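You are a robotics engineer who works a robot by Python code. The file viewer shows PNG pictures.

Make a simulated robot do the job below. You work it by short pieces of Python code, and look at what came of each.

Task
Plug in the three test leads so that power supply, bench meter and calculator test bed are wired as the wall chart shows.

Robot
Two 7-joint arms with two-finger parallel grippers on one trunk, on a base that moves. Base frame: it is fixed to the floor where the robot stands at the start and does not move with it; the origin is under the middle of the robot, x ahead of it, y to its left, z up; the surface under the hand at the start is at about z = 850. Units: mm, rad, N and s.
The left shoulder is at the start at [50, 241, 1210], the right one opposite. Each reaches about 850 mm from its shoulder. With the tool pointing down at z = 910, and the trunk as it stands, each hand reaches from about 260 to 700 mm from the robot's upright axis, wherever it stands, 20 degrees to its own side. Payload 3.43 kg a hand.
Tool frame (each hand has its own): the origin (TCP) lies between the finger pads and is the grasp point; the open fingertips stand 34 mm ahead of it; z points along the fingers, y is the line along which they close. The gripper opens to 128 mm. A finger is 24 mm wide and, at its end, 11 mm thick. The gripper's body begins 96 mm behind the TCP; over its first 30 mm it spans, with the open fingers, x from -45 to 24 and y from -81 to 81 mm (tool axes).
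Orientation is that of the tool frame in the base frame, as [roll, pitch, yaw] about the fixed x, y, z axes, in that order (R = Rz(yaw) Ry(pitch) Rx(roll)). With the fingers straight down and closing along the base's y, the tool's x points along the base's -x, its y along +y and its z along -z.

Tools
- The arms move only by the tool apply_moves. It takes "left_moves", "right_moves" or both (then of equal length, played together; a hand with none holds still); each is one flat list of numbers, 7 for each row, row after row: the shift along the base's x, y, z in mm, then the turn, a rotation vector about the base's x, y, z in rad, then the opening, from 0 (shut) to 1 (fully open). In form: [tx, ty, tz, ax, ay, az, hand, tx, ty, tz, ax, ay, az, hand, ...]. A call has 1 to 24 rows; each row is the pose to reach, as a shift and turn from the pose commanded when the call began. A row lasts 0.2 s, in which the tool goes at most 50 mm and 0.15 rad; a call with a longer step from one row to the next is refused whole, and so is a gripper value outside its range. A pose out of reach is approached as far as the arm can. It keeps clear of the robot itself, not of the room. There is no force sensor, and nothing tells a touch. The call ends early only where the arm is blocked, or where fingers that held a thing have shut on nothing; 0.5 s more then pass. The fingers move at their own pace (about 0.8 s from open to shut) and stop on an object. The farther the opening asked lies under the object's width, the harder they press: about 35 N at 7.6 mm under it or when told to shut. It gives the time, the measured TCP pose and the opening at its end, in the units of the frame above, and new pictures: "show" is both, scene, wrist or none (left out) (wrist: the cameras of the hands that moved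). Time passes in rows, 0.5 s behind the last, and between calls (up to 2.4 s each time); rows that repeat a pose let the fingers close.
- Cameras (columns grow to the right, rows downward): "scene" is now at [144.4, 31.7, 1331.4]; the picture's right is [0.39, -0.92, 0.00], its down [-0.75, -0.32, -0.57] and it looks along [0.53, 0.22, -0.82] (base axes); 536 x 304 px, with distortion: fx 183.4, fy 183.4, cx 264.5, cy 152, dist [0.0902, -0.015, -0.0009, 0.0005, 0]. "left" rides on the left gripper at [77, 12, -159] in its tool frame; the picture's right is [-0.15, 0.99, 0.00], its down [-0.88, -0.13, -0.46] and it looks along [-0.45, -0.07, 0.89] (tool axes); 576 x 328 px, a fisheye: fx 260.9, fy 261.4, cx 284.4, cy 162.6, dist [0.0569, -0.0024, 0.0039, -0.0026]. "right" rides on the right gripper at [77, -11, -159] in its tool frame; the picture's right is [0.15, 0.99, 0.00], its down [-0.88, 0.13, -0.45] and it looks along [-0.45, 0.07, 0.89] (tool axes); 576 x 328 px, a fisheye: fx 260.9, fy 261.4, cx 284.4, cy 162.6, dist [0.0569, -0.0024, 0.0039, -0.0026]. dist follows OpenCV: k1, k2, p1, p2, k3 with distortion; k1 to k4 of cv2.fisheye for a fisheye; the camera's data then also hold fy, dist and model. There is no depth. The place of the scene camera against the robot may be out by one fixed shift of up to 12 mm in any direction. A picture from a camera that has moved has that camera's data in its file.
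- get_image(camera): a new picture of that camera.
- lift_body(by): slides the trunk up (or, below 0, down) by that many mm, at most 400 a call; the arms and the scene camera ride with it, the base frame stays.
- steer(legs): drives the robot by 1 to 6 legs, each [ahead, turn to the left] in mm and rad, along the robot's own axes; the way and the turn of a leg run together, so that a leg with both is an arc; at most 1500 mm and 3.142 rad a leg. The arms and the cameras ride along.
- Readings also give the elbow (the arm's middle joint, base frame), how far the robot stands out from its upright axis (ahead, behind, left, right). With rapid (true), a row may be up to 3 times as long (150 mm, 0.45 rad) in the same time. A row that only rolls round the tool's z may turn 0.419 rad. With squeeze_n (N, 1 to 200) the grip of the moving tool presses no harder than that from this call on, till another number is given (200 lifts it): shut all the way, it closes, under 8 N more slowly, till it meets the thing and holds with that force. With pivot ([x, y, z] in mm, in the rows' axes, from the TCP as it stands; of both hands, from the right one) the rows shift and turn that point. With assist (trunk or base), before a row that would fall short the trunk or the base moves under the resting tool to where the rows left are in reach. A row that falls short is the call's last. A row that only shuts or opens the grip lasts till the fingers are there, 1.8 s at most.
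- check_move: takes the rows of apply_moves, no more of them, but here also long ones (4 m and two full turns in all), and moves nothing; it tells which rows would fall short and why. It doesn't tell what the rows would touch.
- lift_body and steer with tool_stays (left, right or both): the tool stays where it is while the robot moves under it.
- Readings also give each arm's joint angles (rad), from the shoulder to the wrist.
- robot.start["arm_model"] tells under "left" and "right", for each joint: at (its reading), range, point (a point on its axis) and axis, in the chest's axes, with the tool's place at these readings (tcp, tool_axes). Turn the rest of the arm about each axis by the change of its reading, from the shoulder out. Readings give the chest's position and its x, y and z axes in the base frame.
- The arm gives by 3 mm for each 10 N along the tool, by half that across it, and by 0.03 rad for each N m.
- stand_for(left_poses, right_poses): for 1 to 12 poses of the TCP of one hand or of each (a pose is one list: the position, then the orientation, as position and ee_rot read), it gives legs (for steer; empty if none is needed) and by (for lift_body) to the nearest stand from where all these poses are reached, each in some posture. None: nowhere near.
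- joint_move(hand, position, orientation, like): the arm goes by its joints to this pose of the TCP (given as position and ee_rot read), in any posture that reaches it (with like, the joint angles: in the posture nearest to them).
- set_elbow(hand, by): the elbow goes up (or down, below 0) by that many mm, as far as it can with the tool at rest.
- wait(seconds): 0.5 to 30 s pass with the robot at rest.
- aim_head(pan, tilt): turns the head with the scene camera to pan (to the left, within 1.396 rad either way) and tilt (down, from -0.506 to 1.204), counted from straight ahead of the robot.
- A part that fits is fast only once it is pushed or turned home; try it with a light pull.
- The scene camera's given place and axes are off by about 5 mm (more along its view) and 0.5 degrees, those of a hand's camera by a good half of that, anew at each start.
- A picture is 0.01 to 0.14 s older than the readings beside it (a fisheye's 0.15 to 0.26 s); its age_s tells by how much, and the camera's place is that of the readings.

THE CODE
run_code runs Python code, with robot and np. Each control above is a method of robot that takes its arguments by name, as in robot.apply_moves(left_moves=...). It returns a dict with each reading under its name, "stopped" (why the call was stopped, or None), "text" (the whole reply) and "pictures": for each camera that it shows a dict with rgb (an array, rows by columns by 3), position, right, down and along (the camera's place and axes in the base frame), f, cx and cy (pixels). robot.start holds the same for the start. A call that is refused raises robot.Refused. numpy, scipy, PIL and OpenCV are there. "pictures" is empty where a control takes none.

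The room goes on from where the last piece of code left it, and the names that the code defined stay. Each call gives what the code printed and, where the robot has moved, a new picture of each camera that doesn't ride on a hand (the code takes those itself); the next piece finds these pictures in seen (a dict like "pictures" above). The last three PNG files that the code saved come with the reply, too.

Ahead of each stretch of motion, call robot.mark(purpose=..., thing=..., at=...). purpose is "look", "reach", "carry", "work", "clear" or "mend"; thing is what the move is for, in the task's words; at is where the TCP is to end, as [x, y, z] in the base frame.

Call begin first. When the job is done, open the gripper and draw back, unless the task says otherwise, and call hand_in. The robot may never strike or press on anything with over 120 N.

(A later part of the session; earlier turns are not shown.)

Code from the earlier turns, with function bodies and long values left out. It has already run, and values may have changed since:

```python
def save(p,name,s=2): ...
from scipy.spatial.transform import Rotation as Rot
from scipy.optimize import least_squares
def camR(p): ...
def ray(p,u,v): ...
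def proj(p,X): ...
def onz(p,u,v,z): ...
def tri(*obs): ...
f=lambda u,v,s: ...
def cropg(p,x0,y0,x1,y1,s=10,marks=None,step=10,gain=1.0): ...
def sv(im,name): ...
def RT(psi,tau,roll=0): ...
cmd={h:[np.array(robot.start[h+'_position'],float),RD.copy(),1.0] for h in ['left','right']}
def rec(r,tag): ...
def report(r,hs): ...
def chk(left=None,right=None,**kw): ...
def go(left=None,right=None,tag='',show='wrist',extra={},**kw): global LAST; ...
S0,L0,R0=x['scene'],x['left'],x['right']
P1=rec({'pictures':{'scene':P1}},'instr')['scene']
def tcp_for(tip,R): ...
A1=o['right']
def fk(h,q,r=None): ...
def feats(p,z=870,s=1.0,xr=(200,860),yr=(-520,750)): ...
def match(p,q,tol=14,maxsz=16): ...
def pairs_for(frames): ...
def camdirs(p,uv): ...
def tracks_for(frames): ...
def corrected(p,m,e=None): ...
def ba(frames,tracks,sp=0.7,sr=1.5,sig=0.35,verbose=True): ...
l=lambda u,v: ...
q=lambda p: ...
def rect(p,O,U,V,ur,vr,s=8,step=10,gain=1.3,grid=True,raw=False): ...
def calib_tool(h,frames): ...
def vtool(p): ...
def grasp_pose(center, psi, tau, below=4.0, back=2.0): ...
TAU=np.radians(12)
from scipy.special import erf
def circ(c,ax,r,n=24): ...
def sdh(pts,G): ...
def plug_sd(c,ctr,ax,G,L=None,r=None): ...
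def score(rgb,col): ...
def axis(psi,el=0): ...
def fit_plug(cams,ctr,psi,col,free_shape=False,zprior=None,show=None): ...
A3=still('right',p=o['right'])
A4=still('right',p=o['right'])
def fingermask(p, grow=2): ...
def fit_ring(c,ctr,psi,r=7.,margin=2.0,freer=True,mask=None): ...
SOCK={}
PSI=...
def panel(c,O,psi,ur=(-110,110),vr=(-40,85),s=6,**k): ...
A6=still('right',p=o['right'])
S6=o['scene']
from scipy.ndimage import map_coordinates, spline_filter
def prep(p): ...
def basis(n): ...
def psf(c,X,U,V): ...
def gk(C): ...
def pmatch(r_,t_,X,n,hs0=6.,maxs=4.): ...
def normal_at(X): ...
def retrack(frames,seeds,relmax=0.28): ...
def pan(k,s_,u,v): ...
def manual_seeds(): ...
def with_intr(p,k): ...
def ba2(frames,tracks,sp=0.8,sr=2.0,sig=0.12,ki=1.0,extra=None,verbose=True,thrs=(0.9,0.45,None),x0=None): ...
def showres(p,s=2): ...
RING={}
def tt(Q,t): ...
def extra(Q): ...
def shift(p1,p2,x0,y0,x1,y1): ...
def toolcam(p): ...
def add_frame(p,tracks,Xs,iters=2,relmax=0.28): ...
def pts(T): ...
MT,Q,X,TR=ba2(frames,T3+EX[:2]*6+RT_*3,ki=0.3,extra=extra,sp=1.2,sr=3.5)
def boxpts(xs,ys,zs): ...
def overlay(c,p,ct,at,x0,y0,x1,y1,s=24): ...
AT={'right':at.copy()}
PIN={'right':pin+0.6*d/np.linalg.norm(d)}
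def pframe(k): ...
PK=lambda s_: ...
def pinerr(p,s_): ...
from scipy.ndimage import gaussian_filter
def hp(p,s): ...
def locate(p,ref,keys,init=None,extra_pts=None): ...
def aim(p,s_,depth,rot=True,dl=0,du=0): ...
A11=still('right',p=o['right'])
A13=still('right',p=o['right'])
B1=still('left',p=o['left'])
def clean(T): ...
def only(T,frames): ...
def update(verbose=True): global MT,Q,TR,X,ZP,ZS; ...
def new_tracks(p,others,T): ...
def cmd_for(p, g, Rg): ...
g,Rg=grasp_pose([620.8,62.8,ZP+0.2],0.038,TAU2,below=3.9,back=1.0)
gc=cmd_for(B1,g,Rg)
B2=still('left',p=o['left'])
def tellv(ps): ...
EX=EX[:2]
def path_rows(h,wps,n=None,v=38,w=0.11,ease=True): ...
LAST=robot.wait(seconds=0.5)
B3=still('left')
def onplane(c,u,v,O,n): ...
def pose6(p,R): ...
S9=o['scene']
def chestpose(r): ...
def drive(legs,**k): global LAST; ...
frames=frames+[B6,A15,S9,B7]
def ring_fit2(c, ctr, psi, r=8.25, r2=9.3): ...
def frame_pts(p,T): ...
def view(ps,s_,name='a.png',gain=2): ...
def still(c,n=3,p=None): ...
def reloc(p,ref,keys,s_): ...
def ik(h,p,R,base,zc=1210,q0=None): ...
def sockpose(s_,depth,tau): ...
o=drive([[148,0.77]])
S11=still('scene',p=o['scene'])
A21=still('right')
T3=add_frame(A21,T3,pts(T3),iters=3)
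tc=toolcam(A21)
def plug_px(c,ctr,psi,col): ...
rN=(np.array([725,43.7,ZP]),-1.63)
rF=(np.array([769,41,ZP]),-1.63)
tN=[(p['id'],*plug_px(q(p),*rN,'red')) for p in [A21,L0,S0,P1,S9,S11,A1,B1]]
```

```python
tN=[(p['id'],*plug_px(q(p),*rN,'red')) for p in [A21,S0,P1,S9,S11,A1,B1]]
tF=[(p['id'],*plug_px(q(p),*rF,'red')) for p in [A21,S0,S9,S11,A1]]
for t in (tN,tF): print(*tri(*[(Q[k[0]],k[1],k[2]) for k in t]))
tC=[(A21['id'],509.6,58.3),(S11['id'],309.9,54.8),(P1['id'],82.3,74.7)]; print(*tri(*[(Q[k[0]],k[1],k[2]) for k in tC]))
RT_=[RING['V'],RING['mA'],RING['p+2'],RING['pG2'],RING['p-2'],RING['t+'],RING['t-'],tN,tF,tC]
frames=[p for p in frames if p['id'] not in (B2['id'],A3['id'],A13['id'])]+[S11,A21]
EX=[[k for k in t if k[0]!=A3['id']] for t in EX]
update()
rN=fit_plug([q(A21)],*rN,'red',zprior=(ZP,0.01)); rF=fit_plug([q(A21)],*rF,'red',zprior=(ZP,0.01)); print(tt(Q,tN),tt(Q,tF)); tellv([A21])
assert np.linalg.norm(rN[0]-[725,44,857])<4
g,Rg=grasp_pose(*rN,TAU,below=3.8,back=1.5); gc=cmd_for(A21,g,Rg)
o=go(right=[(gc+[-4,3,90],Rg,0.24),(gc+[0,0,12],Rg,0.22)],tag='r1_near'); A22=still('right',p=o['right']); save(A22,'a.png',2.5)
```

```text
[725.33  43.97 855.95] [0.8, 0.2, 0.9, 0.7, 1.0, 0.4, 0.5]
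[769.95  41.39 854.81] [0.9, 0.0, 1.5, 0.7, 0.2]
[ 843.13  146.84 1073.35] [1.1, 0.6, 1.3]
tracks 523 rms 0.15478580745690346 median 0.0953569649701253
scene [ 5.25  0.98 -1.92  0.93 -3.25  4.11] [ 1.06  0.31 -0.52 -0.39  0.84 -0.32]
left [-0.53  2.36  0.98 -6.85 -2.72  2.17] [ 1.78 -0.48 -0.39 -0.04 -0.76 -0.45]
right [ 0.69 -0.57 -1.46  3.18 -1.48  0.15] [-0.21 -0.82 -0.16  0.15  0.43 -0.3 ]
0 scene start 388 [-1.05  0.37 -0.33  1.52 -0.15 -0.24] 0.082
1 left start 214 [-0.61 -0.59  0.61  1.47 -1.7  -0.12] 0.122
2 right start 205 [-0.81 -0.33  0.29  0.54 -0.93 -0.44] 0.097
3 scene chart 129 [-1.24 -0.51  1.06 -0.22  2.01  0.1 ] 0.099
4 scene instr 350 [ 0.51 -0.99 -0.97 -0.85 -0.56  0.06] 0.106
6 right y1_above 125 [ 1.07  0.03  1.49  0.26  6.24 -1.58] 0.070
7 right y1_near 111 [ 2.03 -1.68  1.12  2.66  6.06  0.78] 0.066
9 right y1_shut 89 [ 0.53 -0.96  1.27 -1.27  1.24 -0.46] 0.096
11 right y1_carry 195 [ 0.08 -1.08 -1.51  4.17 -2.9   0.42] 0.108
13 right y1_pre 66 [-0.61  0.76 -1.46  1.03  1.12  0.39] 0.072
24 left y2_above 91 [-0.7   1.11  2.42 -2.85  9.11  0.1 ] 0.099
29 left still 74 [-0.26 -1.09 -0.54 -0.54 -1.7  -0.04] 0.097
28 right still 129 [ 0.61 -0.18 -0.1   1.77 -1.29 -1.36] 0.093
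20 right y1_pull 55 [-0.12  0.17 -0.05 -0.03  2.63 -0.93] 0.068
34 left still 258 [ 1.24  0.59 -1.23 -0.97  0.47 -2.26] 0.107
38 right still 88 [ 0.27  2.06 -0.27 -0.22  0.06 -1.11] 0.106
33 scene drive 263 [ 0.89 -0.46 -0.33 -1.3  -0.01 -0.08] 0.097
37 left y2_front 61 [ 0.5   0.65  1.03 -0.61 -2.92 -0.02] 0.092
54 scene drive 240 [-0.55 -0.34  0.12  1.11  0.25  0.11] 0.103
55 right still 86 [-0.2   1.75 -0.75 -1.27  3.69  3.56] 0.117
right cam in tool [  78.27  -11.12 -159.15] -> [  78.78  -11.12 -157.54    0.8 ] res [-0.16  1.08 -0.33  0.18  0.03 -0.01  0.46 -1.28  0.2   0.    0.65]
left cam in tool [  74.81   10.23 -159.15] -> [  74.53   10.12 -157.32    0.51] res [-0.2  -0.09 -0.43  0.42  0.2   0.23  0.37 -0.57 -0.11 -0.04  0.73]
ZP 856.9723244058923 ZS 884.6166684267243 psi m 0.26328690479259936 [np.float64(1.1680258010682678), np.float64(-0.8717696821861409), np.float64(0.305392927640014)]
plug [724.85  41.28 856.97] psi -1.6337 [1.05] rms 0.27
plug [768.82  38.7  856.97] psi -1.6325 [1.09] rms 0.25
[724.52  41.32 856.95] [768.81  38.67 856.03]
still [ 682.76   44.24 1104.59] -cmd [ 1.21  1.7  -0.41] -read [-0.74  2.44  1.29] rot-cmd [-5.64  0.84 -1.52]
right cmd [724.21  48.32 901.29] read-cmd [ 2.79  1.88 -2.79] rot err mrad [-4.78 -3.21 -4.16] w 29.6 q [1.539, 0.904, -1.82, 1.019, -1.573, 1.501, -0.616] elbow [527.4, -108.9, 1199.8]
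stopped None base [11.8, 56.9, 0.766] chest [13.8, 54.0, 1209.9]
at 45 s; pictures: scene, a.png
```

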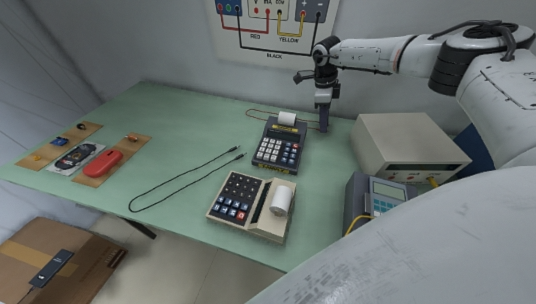

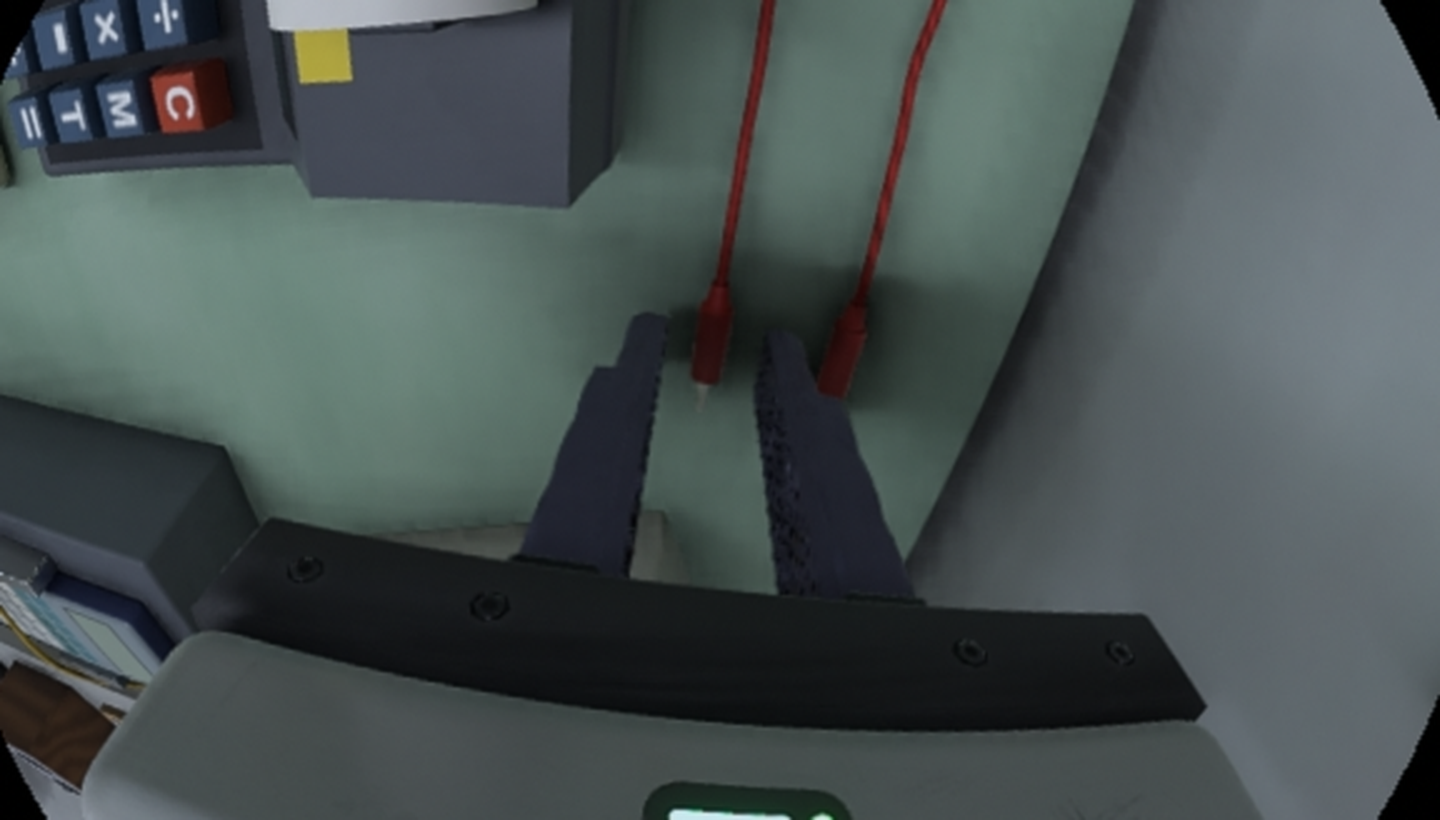

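```python
def edge_pts(c,A,B,n=25,rng=5):
    # sub-pixel points of the strongest edge near the projected segment A-B
    out=[]; g=gaussian_filter(c.get('rgbf',c['rgb']).astype(float)@[.299,.587,.114],0.6); fm=fingermask(c,4); H,W=g.shape
    for s in np.linspace(0,1,n):
        P_=A+(B-A)*s; u,u2=proj(c,[P_,P_+(B-A)*0.01]); t=(u2-u)/np.linalg.norm(u2-u); nn=np.array([-t[1],t[0]])
        if not(8<u[0]<W-9 and 8<u[1]<H-9) or fm[int(u[1]),int(u[0])]: continue
        d=np.arange(-rng,rng+.01,0.1); pr=np.mean([map_coordinates(g,[u[1]+d*nn[1]+k*t[1],u[0]+d*nn[0]+k*t[0]],order=3) for k in (-2,-1,0,1,2)],0)
        gr=np.abs(np.gradient(pr)); i=gr.argmax()
        if 5<i<len(d)-6: out.append(u+d[i]*nn)
    return np.array(out)
ZT=ZP-5.2
E=np.array([onz(q(A21),*u,ZT) for u in edge_pts(q(A21),np.array([831,140,ZT]),np.array([822,-150,ZT]))]); ce=np.polyfit(E[:,1],E[:,0],1); print('rear edge',ce,np.std(E[:,0]-np.polyval(ce,E[:,1])))
def prior_cam(p,ref):
    c=with_intr(corrected(p,MT[p['cam']][0]),MT[p['cam']][1]); r0=corrected(ref,MT[p['cam']][0])
    return corrected(c,np.zeros(6),np.r_[q(ref)['position']-r0['position'],1e3*Rot.from_matrix(camR(q(ref))@camR(r0).T).as_rotvec()])
def pose_fit(p,ref,plugs,use_edge=False,sp=1.2,sr=3.0):
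    c0_=prior_cam(p,ref); T=add_frame(p,T3,pts(T3)); 
    try: XP,UP=frame_pts(p,T)
    except Exception: XP=np.zeros((0,3))
    c=c0_
    for it in range(2):
        XL=np.array([pl_[0] for pl_ in plugs]); UL=np.array([plug_px(c,*pl_) for pl_ in plugs])
        EP=edge_pts(c,np.array([np.polyval(ce,140),140,ZT]),np.array([np.polyval(ce,-100),-100,ZT])) if use_edge else []
        def res(e):
            cc=corrected(c0_,np.zeros(6),e); r_=[e/([sp]*3+[sr]*3)]
            if len(XP): r_.append((proj(cc,XP)-UP).ravel()/0.3)
            if len(XL): r_.append((proj(cc,XL)-UL).ravel()/0.25)
            if len(EP): E=np.array([onz(cc,*u,ZT) for u in EP]); r_.append((E[:,0]-np.polyval(ce,E[:,1]))/0.8)
            return np.concatenate(r_)
        s=least_squares(res,np.zeros(6),loss='soft_l1',f_scale=1.5); c=corrected(c0_,np.zeros(6),s.x)
    Q[p['id']]=c; print('pose_fit',s.x,'sd',np.sqrt(np.diag(np.linalg.inv(s.jac.T@s.jac))),'rms %.2f'%np.sqrt((s.fun**2).mean()),len(XP),len(EP))
def intool(p,pl_,col):
    pl2=fit_plug([q(p)],*pl_,col,zprior=(ZP,0.01)); pv,Rv=vtool(p); c_,a_=(pl2[0]-pv)@Rv,axis(pl2[1])@Rv
    print('plug in tool',c_,a_*1e3,'corner z',[round((pv+Rv@[12,y,34])[2]-ZP,2) for y in (-p['w']/2,p['w']/2)]); return pl2,c_,a_
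pose_fit(A22,A21,[(*rN,'red'),(*rF,'red')],True); tellv([A21,A22]); r2,c_,a_=intool(A22,rN,'red')
```

```text
rear edge [  0.04 827.74] 0.12062478747670141
r1_near matches 12
pose_fit [-1.52 -2.14  0.7  -4.05 -3.22 -9.49] sd [0.46 0.49 0.26 2.63 1.76 1.3 ] rms 1.23 12 19
still [ 682.76   44.24 1104.59] -cmd [ 1.21  1.7  -0.41] -read [-0.74  2.44  1.29] rot-cmd [-5.64  0.84 -1.52]
r1_near [724.85  48.38 900.71] -cmd [ 0.64  0.06 -0.58] -read [-2.15 -1.82  2.21] rot-cmd [-11.05  -2.08 -10.  ]
plug [724.6   41.13 856.97] psi -1.6446 [1.26] rms 0.85
plug in tool [ 2.48  0.15 44.26] [-975.76   -0.93  218.57] corner z [np.float64(7.89), np.float64(7.98)]
at 45 s; pictures: none, as the robot has not moved
```

```python
g,_=grasp_pose(*r2,TAU,below=3.7,back=1.3); gc=cmd_for(A22,g+34*_[:,2]-34*Rg[:,2],Rg); print(gc-cmd['right'][0])
o=go(right=[(gc,Rg,0.19)],n=3,tag='r1_at'); A23=still('right',p=o['right'])
pose_fit(A23,A22,[(*rN,'red'),(*rF,'red')],True); r2,c_,a_=intool(A23,rN,'red')
assert 30.5<c_[2]<34.6 and abs(c_[1])<3
o=go(right=[(gc,Rg,0.0)],n=1,tag='r1_shut'); A24=still('right',p=o['right']); print('bg',shift(A23,A24,20,10,240,90))
sv(np.hstack([overlay(q(A23),A23,c_,a_,266,108,304,184,11)]+[overlay(dict(q(A23),rgb=p['rgb']),dict(A23,w=p['w']),c_*[1,0,1],a_*[1,0,1],266,108,304,184,11) for p in [A24,A4]]),'a.png')
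```

```text
[  0.29   1.47 -11.76]
right cmd [724.5   49.79 889.53] read-cmd [ 2.1   1.31 -2.63] rot err mrad [-4.78 -3.21 -4.16] w 24.3 q [1.515, 0.89, -1.82, 1.004, -1.571, 1.478, -0.614] elbow [526.7, -104.2, 1196.2]
stopped None base [11.8, 56.9, 0.766] chest [13.8, 54.0, 1209.9]
r1_at matches 13
pose_fit [-0.1  -0.44  1.54 -1.99 -2.49 -1.18] sd [0.46 0.4  0.22 2.28 1.75 1.26] rms 1.80 13 18
plug [724.42  40.71 856.97] psi -1.6536 [1.24] rms 1.09
plug in tool [-1.21  0.85 35.11] [-974.91   -8.47  222.7 ] corner z [np.float64(-1.89), np.float64(-1.84)]
Traceback (most recent call last):
  File "code59", line 5, in <module>
    assert 30.5<c_[2]<34.6 and abs(c_[1])<3
           ^^^^^^^^^^^^^^^^^^^^^^^^^^^^^^^^
AssertionError
at 45 s; pictures: scene
```

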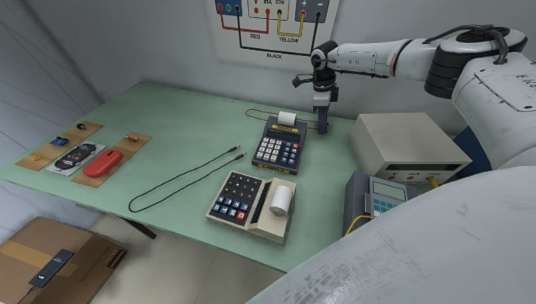

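```python
def score(rgb,col):
    rgb=rgb.astype(float)+4
    if col=='yellow': return (rgb[...,0]*0.6-rgb[...,2])
    if col=='red': return rgb[...,0]-0.82*rgb[...,1]
    return -rgb[...,1]
def plug_px(c,ctr,psi,col):
    ctr=np.array(ctr,float); u=proj(c,ctr)[0]; H,W=c['rgb'].shape[:2]; ax=axis(psi)
    yy,xx=np.mgrid[max(int(u[1])-35,0):min(int(u[1])+35,H),max(int(u[0])-35,0):min(int(u[0])+35,W)]; G=np.c_[xx.ravel(),yy.ravel()]
    b_,_=plug_sd(c,ctr,ax,G); G=G[(b_<5)&~fingermask(c,2)[G[:,1],G[:,0]]]
    rgb=c.get('rgbf',c['rgb'])[G[:,1],G[:,0]].astype(float); Y=rgb@[.299,.587,.114]
    y={'yellow':rgb[:,0]-Y-0.6*(rgb[:,2]-Y),'red':(rgb[:,0]-rgb[:,1])/(rgb[:,0]+rgb[:,1]+10),'black':np.maximum(Y,np.percentile(Y,25))}[col]
    def res(x):
        _,d=plug_sd(c,ctr+[x[0],x[1],0],ax,G); a_=0.5-0.5*erf((d+x[3])/((1+x[2])*1.414)); A=np.c_[a_,np.ones(len(a_))]
        return np.r_[(A@np.linalg.lstsq(A,y,rcond=None)[0]-y)/y.std()*3,x[3]*3]
    s=least_squares(res,np.zeros(4),loss='soft_l1'); return proj(c,ctr+[s.x[0],s.x[1],0])[0]
def score(rgb,col):
    rgb=rgb.astype(float)+4
    if col=='yellow': return (rgb[...,0]*0.6-rgb[...,2])
    if col=='red': return (rgb[...,0]-rgb[...,1])/(rgb[...,0]+rgb[...,1])
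    return -rgb[...,1]
rN=fit_plug([q(A21)],*rN,'red',True,zprior=(ZP,0.01)); rF=fit_plug([q(A21)],*rF,'red',True,zprior=(ZP,0.01))
pose_fit(A22,A21,[(*rN,'red'),(*rF,'red')],True); r2,c_,a_=intool(A22,rN,'red')
pose_fit(A23,A22,[(*rN,'red'),(*rF,'red')],True); r2,c_,a_=intool(A23,rN,'red'); tellv([A22,A23])
fit_plug([q(A22)],*rN,'red',True,zprior=(ZP,0.01));fit_plug([q(A23)],*rN,'red',True,zprior=(ZP,0.01))
sv(np.hstack([overlay(q(A23),A23,c_,a_,250,108,360,184,11)]),'a.png')
sv(np.vstack([np.hstack([rect(q(p),[0,0,894.5],[0,-1,0],[1,0,0],(-185,-105),(495,605),s=5,step=20) for p in ps]) for ps in [[B3,A4,A22,A23]]]),'b.png')
```

```text
plug [724.81  41.44 856.97] psi -1.6341 [ 0.98 26.49  5.11] rms 0.22
plug [768.88  39.12 856.97] psi -1.6343 [ 0.99 27.09  5.21] rms 0.22
r1_near matches 12
pose_fit [-1.61 -2.03  0.65 -1.77 -2.87 -6.67] sd [0.43 0.44 0.23 2.31 1.64 1.18] rms 1.19 12 19
plug [724.68  41.57 856.97] psi -1.6375 [1.25] rms 0.36
plug in tool [ 2.31  0.05 43.97] [-976.24    3.4   216.38] corner z [np.float64(7.61), np.float64(7.68)]
r1_at matches 13
pose_fit [-0.08 -0.52  1.61  0.52 -2.36  0.24] sd [0.43 0.38 0.21 2.09 1.66 1.14] rms 1.21 13 18
plug [724.67  41.37 856.97] psi -1.6503 [1.33] rms 0.37
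plug in tool [-1.53  0.75 34.61] [-975.95   -9.39  218.08] corner z [np.float64(-2.38), np.float64(-2.34)]
r1_near [725.03  48.82 900.4 ] -cmd [ 0.82  0.5  -0.89] -read [-1.97 -1.38  1.9 ] rot-cmd [-8.76 -1.75 -7.18]
r1_at [724.51  50.45 890.41] -cmd [0.01 0.67 0.88] -read [-2.09 -0.65  3.51] rot-cmd [-10.54  -0.79  -7.26]
plug [724.69  41.74 856.97] psi -1.6374 [ 1.24 27.41  5.2 ] rms 0.35
plug [724.69  41.64 856.97] psi -1.6497 [ 1.32 27.42  5.33] rms 0.34
at 45 s; pictures: a.png, b.png
```

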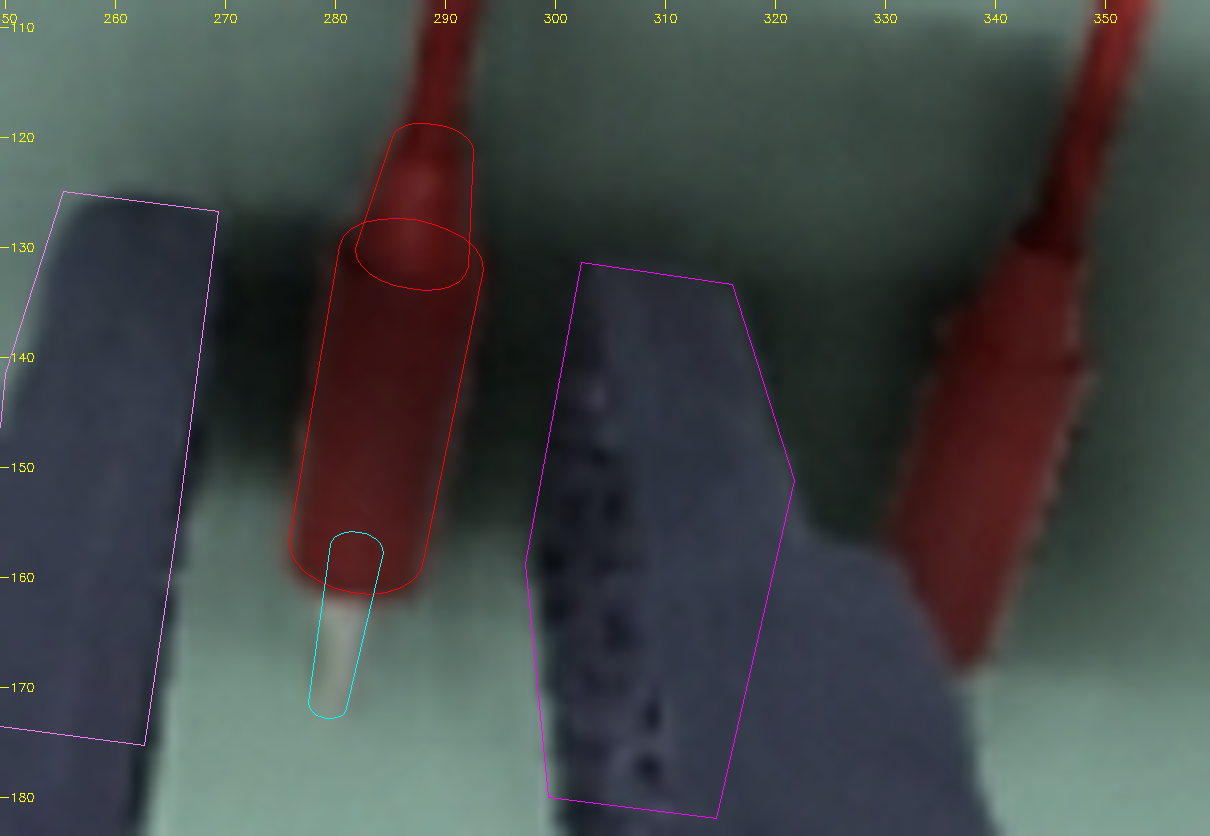

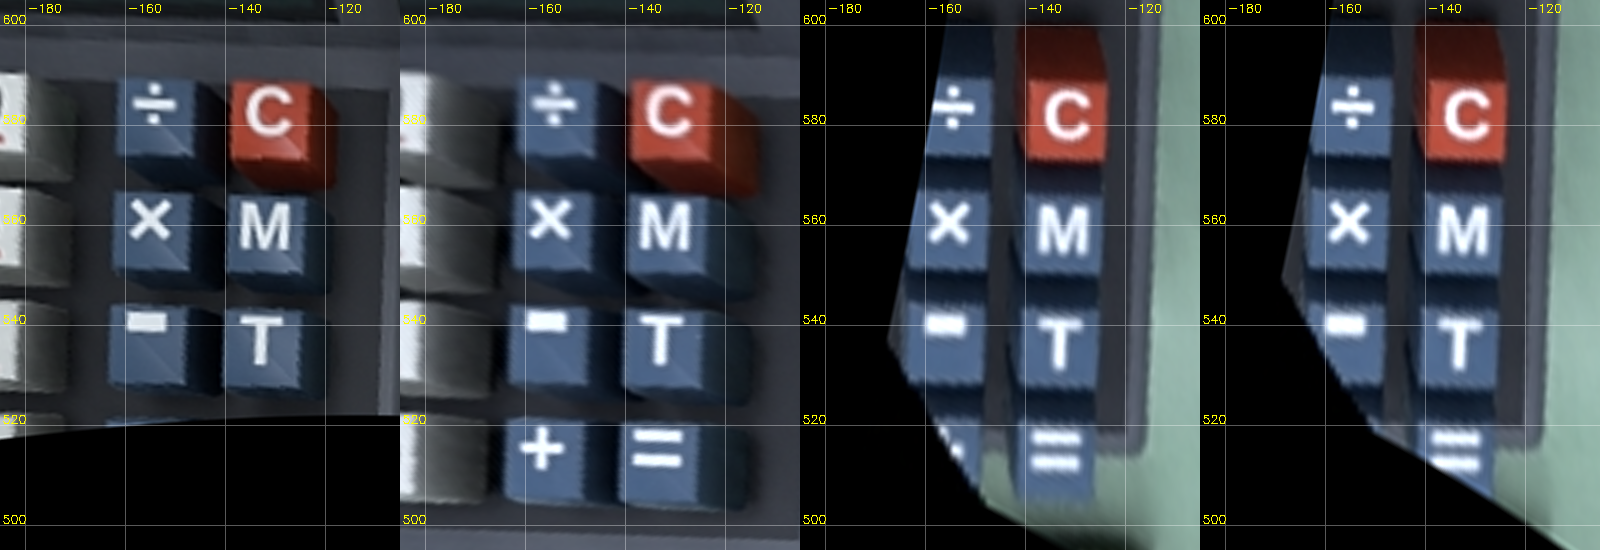

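```python
def grip(h,dz=0.0,tag=''):
    global LAST
    rows=([0,0,dz,0,0,0,cmd[h][2]] if dz else [])+[0,0,dz,0,0,0,0.0]
    r=robot.apply_moves(show='wrist',**{h+'_moves':[float(x) for x in rows]}); cmd[h][0]=cmd[h][0]+[0,0,dz]; cmd[h][2]=0.0; LAST=r; report(r,[h])
    return still(h,p=rec(r,tag)[h])
A24=grip('right',-1.0,'r1_shut'); gc=cmd['right'][0].copy(); print('bg',shift(A23,A24,20,10,240,90))
pose_fit(A24,A23,[(*rF,'red')],True,sp=1.0,sr=1.5); tellv([A23,A24])
pv,Rv=vtool(A24); c_,a_=(r2[0]-pv)@Rv,axis(r2[1])@Rv; print(c_,a_)
sv(np.hstack([overlay(q(A24),A24,c_*[1,0,1],a_*[1,0,1],266,108,304,184,11),overlay(q(A4),A4,[-0.75,0,33.82],AT['right'],266,108,304,184,11)]),'a.png')
pv4,Rv4=vtool(A4); print('first plug in tool',(tt(Q,EX[0])-[0,0,.25]-pv4)@Rv4, PIN['right']); pinerr(A11,'COM')
```

```text
right cmd [724.5   49.79 888.53] read-cmd [ 2.2   1.11 -2.13] rot err mrad [-4.78 -3.21 -4.16] w 9.5 q [1.513, 0.892, -1.82, 1.004, -1.573, 1.475, -0.616] elbow [526.0, -105.1, 1194.1]
stopped None base [11.8, 56.9, 0.766] chest [13.9, 54.0, 1209.9]
bg (array([-2.84, -0.21], dtype=float32), 0.9877618396594866)
r1_shut matches 12
pose_fit [-0.21  0.47 -1.52  0.68 -0.32  0.55] sd [0.33 0.26 0.15 1.4  1.17 1.  ] rms 1.22 12 18
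r1_at [724.51  50.45 890.41] -cmd [0.01 0.67 0.88] -read [-2.09 -0.65  3.51] rot-cmd [-10.54  -0.79  -7.26]
r1_shut [724.64  49.85 888.32] -cmd [ 0.14  0.06 -0.21] -read [-2.06 -1.05  1.92] rot-cmd [-8.11 -3.27 -7.27]
[-1.5   0.51 32.44] [-0.98 -0.01  0.22]
first plug in tool [-0.86 -0.22 34.21] [-28.86   0.1   39.89]
y1_pull pin (in, left, up) [15.08 -0.39  0.49] axis yaw/pitch mrad [-0.07  4.12]
at 46 s; pictures: scene, a.png
```

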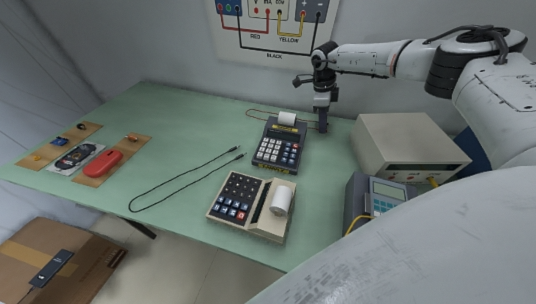

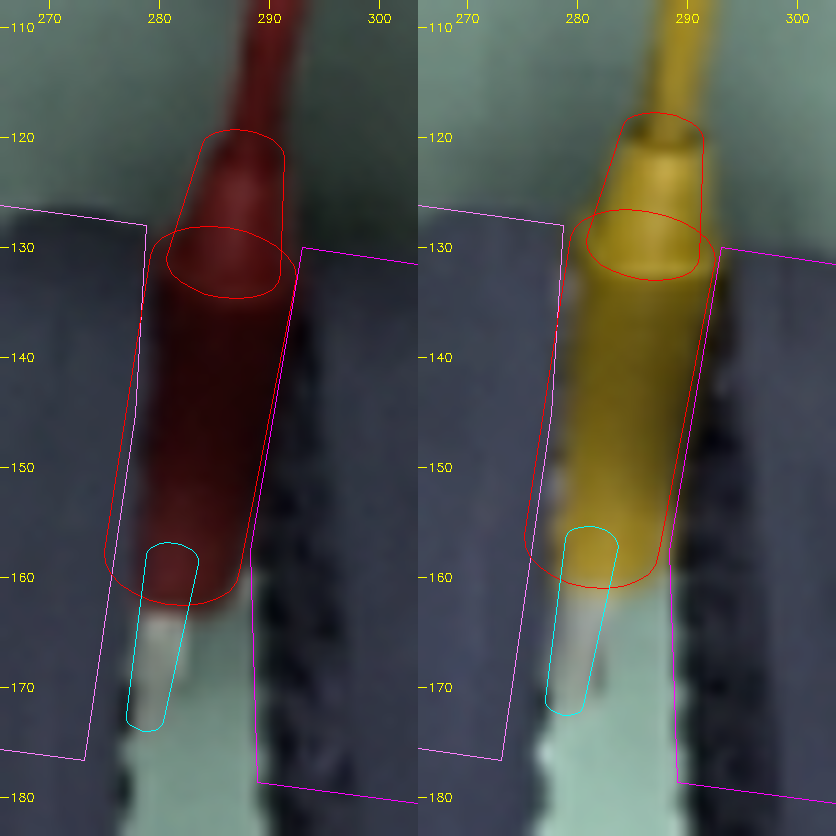

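```python
cR=c_*[1,0,1]; aR=a_*[1,0,1]; aR/=np.linalg.norm(aR); AT['right']=aR; PIN['right']=cR+28.7*aR+[0,0.35,0]
Rm=RT(PSI['m'],np.arcsin(aR[2])); nm=axis(PSI['m'])
robot.mark(purpose='carry',thing='red test lead, first plug to meter mA',at=list(map(float,SOCK['mA']-Rm@PIN['right'])))
def W(x,y,z,psi,tau=TAU,o=0): R=RT(psi,tau); return (tcp_for([x,y,z],R),R,o)
wp=[W(718,38,915,-1.55),W(630,5,1000,-0.85),W(530,-70,1015,-0.2),W(490,-175,1000,0.2)]
chk(right=wp+[(SOCK['mA']-10*nm-Rm@PIN['right'],Rm,0)],w=0.135)
o=go(right=wp,w=0.125,tag='r1_carry',show='both'); A25=still('right',p=o['right']); save(A25,'a.png',2.5); save(still('scene'),'b.png',2.5)
```

```text
20 rows: every row is in reach
right cmd [ 483.07 -176.4  1033.26] read-cmd [ 1.93  0.3  -0.26] rot err mrad [ 3.36  1.12 -3.66] w 9.5 q [1.794, 2.33, -1.435, 2.435, -1.569, 1.716, -2.489] elbow [242.7, -391.2, 1169.3]
stopped None base [11.8, 56.9, 0.766] chest [13.9, 53.9, 1210.4]
at 50 s; pictures: scene, a.png, b.png
```

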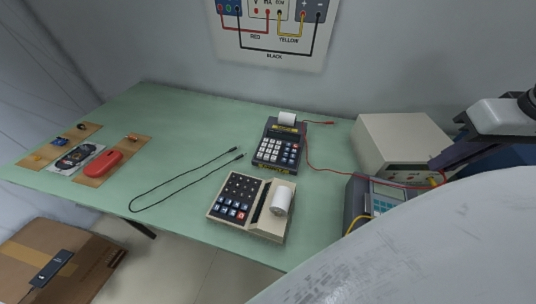

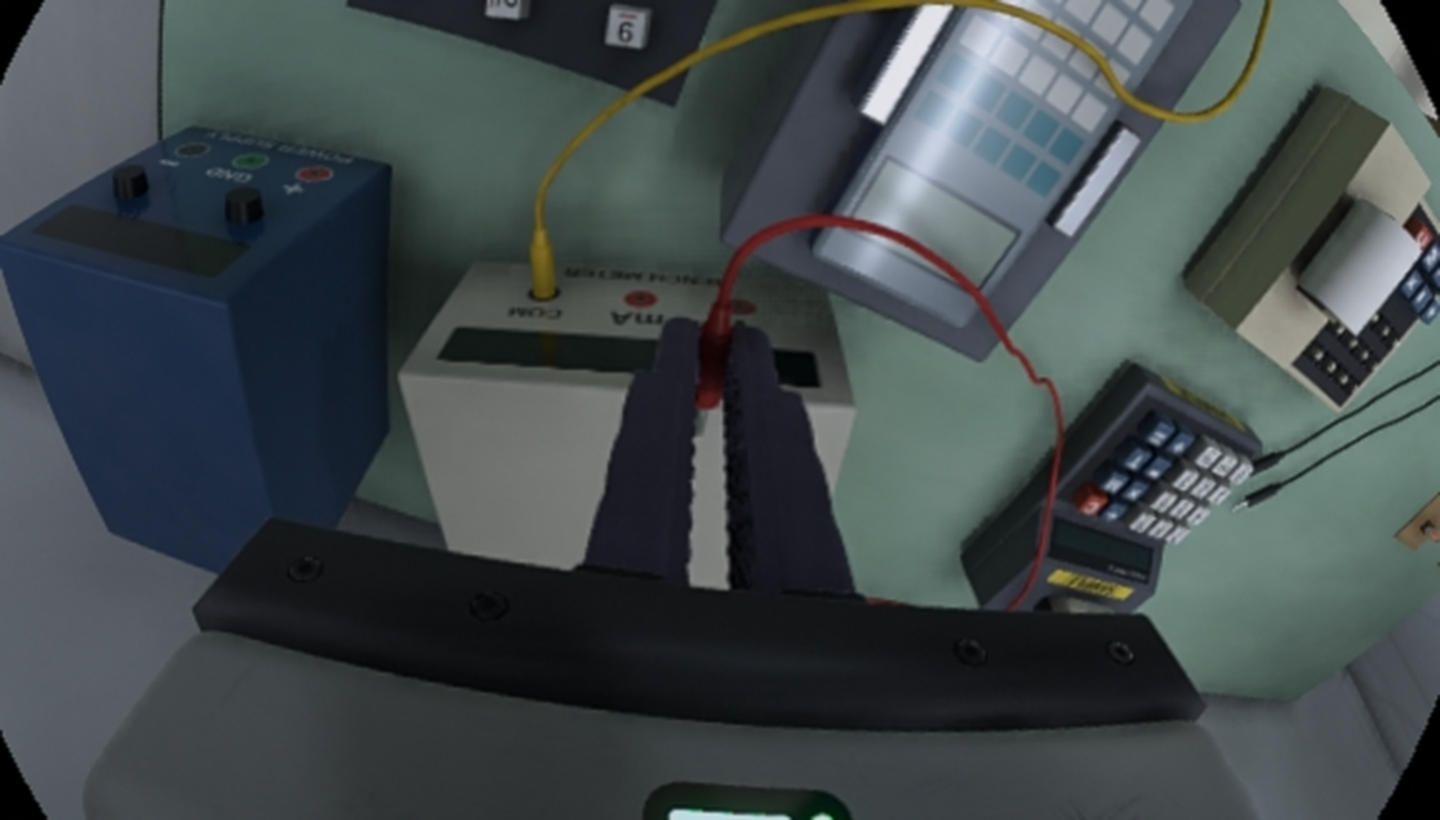

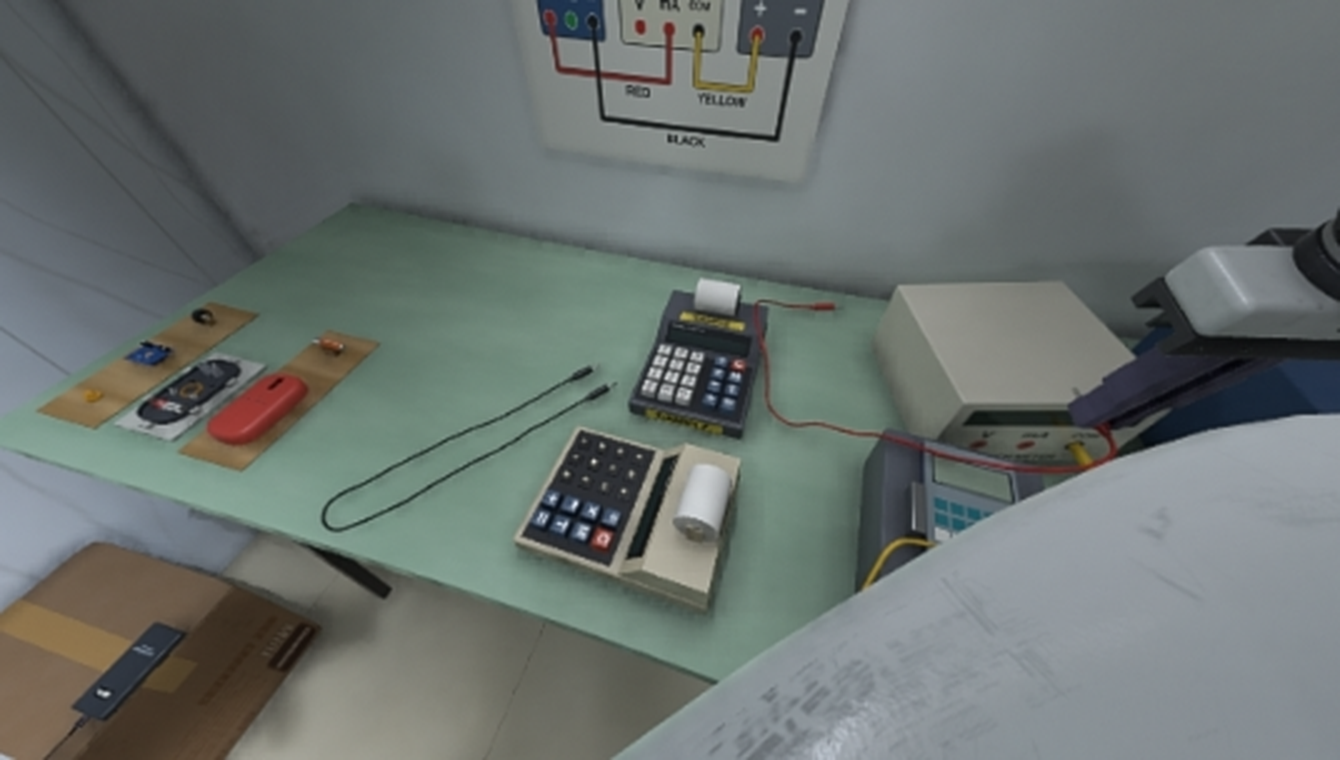

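```python
for k in ['p+','pG','p-']: SOCK[k]=tt(Q,RING[k+'2'])
for k in ['t+','t-']: SOCK[k]=tt(Q,RING[k][:3])
SOCK['t0']=(SOCK['t+']+SOCK['t-'])/2; PSI['p']=float(np.mean([np.arctan2(b_[0]-a_[0],a_[1]-b_[1]) for a_,b_ in [[onz(Q[RING[k][i][0]],*RING[k][i][1:],885) for k in ['p+2','p-2']] for i in range(4)]])); print(SOCK,PSI)
add_frame(A25,T3,pts(T3),iters=3); tellv([A25]); nm=axis(PSI['m'])
tp,Rn=aim(A25,'mA',-6)
o=go(right=[(tp-9*nm+[0,0,70],Rn,0),(tp-5*nm+[0,0,10],Rn,0),(tp,Rn,0)],n=7,tag='r1_pre'); A26=still('right',p=o['right'])
def reloc(p,ref,keys,s_):
    T=add_frame(p,T3,pts(T3)); pinerr(p,s_); locate(p,ref,keys,init=q(p),extra_pts=frame_pts(p,T)); return pinerr(p,s_)
reloc(A26,A6,['m','p'],'mA'); view([A26],'mA'); save(A26,'b.png',2.5)
```

```text
{'mA': array([ 546.33, -195.72,  884.62]), 'COM': array([ 559.28, -243.9 ,  884.62]), 'V': array([ 533.2 , -147.14,  884.62]), 'p+': array([ 528.8 , -375.41,  884.51]), 'pG': array([ 530.4 , -415.07,  884.76]), 'p-': array([ 532.23, -454.92,  884.53]), 't+': array([297.11, -58.67, 885.56]), 't-': array([ 291.83, -118.11,  885.29]), 't0': array([294.47, -88.39, 885.42])} {'m': 0.26328690479259936, 'p': 0.04357424079570261, 't': -0.08624930335524211}
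r1_carry matches 151
r1_carry [ 485.42 -174.61 1033.94] -cmd [2.35 1.79 0.69] -read [0.42 1.49 0.94] rot-cmd [ 2.23  0.53 -4.12]
r1_carry pin (in, left, up) [-16.47  34.17 117.68] axis yaw/pitch mrad [-67.31  -7.91]
right cmd [ 502.44 -209.15  915.29] read-cmd [ 1.16  0.05 -0.19] rot err mrad [ 6.25 -3.14 -9.5 ] w 9.5 q [1.606, 2.405, -1.84, 2.313, -1.852, 1.206, -2.684] elbow [216.9, -397.1, 1196.2]
stopped None base [11.8, 56.9, 0.766] chest [13.8, 54.0, 1209.6]
r1_pre matches 68
r1_pre pin (in, left, up) [-7.02 -0.72  0.43] axis yaw/pitch mrad [-6.12  5.92]
locate r1_pre [ 0.57 -0.8   0.22  0.9   3.71  1.3 ] n 6650 rel 0.33
r1_pre pin (in, left, up) [-7.26 -1.14  0.17] axis yaw/pitch mrad [-4.83  2.56]
at 53 s; pictures: scene, a.png, b.png
```

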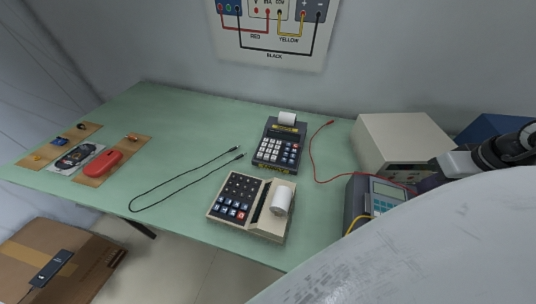

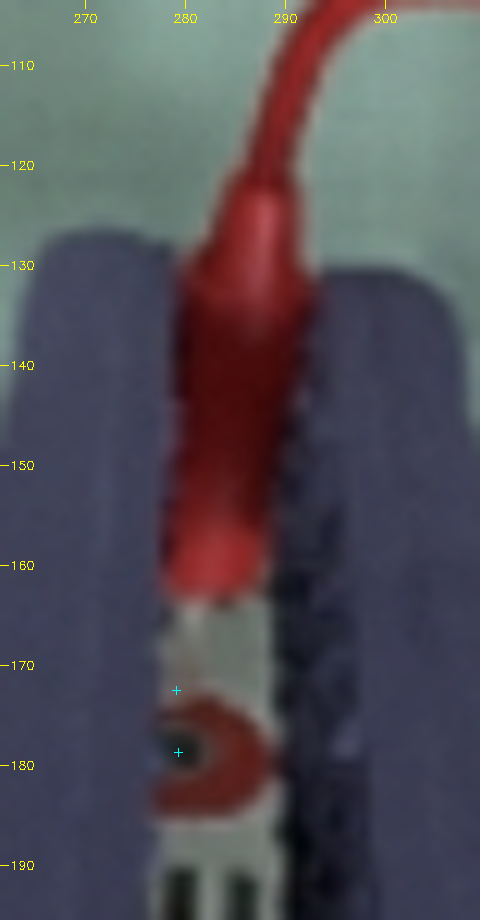

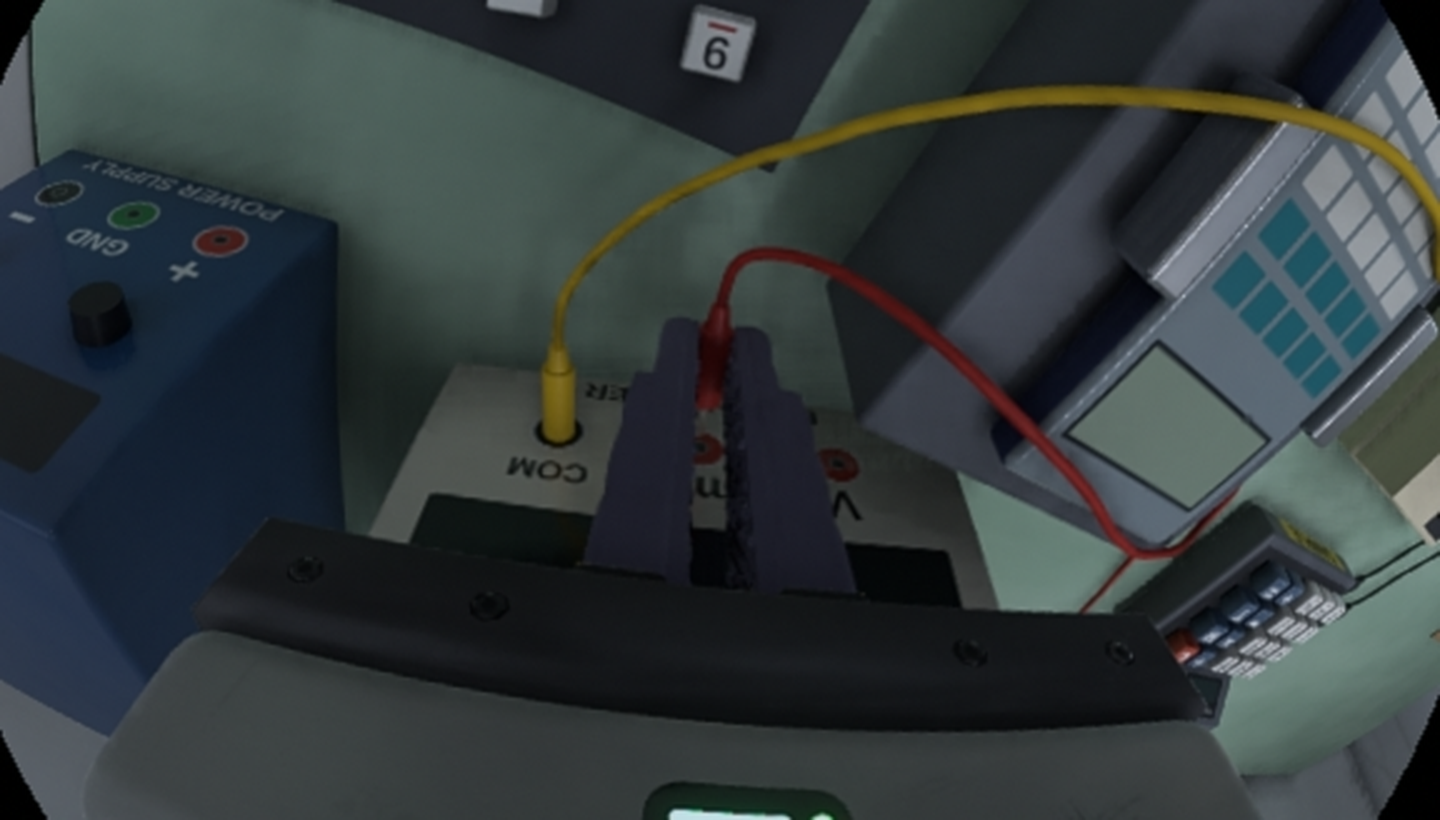

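```python
tp1,Rn=aim(A26,'mA',-3,rot=False,dl=0.2); tp2,_=aim(A26,'mA',4.0,rot=False,dl=0.2)
robot.mark(purpose='work',thing='red test lead, first plug into meter mA',at=list(map(float,tp2+11*nm)))
o=go(right=[(tp1,Rn,0),(tp2,Rn,0)],n=5,tag='r1_in4'); A27=still('right',p=o['right'])
reloc(A27,A26,['m','p'],'mA'); view([A26,A27],'mA')
```

```text
r1_pre pin (in, left, up) [-7.26 -1.14  0.17] axis yaw/pitch mrad [-4.83  2.56]
r1_pre pin (in, left, up) [-7.26 -1.14  0.17] axis yaw/pitch mrad [-4.83  2.56]
right cmd [ 512.96 -204.93  915.11] read-cmd [ 1.44 -0.67  0.29] rot err mrad [ 6.25 -3.14 -9.5 ] w 9.5 q [1.609, 2.361, -1.841, 2.286, -1.85, 1.206, -2.667] elbow [228.9, -396.8, 1197.8]
stopped None base [11.8, 56.9, 0.766] chest [13.3, 54.0, 1209.7]
r1_in4 matches 64
r1_in4 pin (in, left, up) [3.2  0.37 0.06] axis yaw/pitch mrad [-5.98  4.02]
locate r1_in4 [ 0.46 -0.72  0.14  1.33  2.52  0.79] n 9973 rel 0.27
r1_in4 pin (in, left, up) [ 3.09 -0.   -0.08] axis yaw/pitch mrad [-5.2   1.92]
at 54 s; pictures: scene, a.png
```

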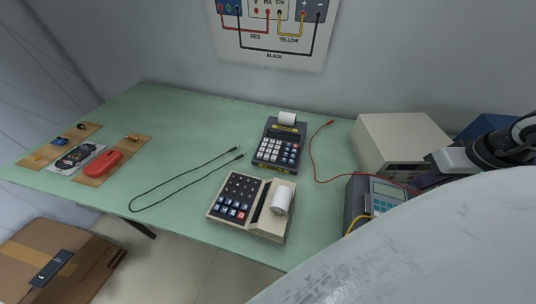

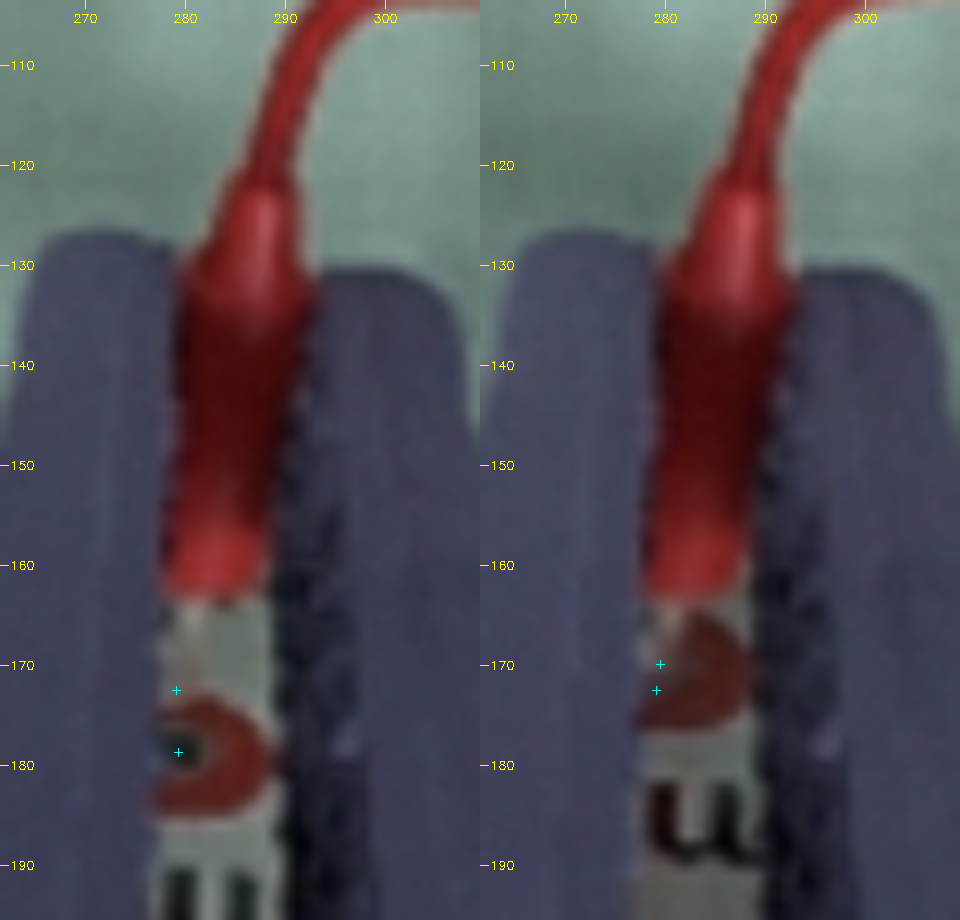

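```python
o=go(right=[(cmd['right'][0]+17*nm,Rn,0)],n=6,tag='r1_home'); A28=still('right',p=o['right'])
reloc(A28,A26,['m','p'],'mA'); view([A26,A27,A28],'mA'); save(A28,'b.png',2.5)
```

```text
right cmd [ 529.37 -200.51  915.11] read-cmd [-3.37 -1.99 -0.31] rot err mrad [-0.07 12.77 -3.96] w 9.5 q [1.607, 2.302, -1.831, 2.241, -1.826, 1.222, -2.662] elbow [246.5, -395.3, 1197.8]
stopped None base [11.7, 56.8, 0.766] chest [12.0, 54.6, 1209.9]
r1_home matches 61
r1_home pin (in, left, up) [15.12  0.48  0.5 ] axis yaw/pitch mrad [-8.78 -3.97]
locate r1_home [ 1.23 -1.09  0.4   1.13  7.42  2.64] n 9896 rel 0.29
r1_home pin (in, left, up) [14.84  0.02 -0.08] axis yaw/pitch mrad [ -6.12 -10.86]
at 55 s; pictures: scene, a.png, b.png
```

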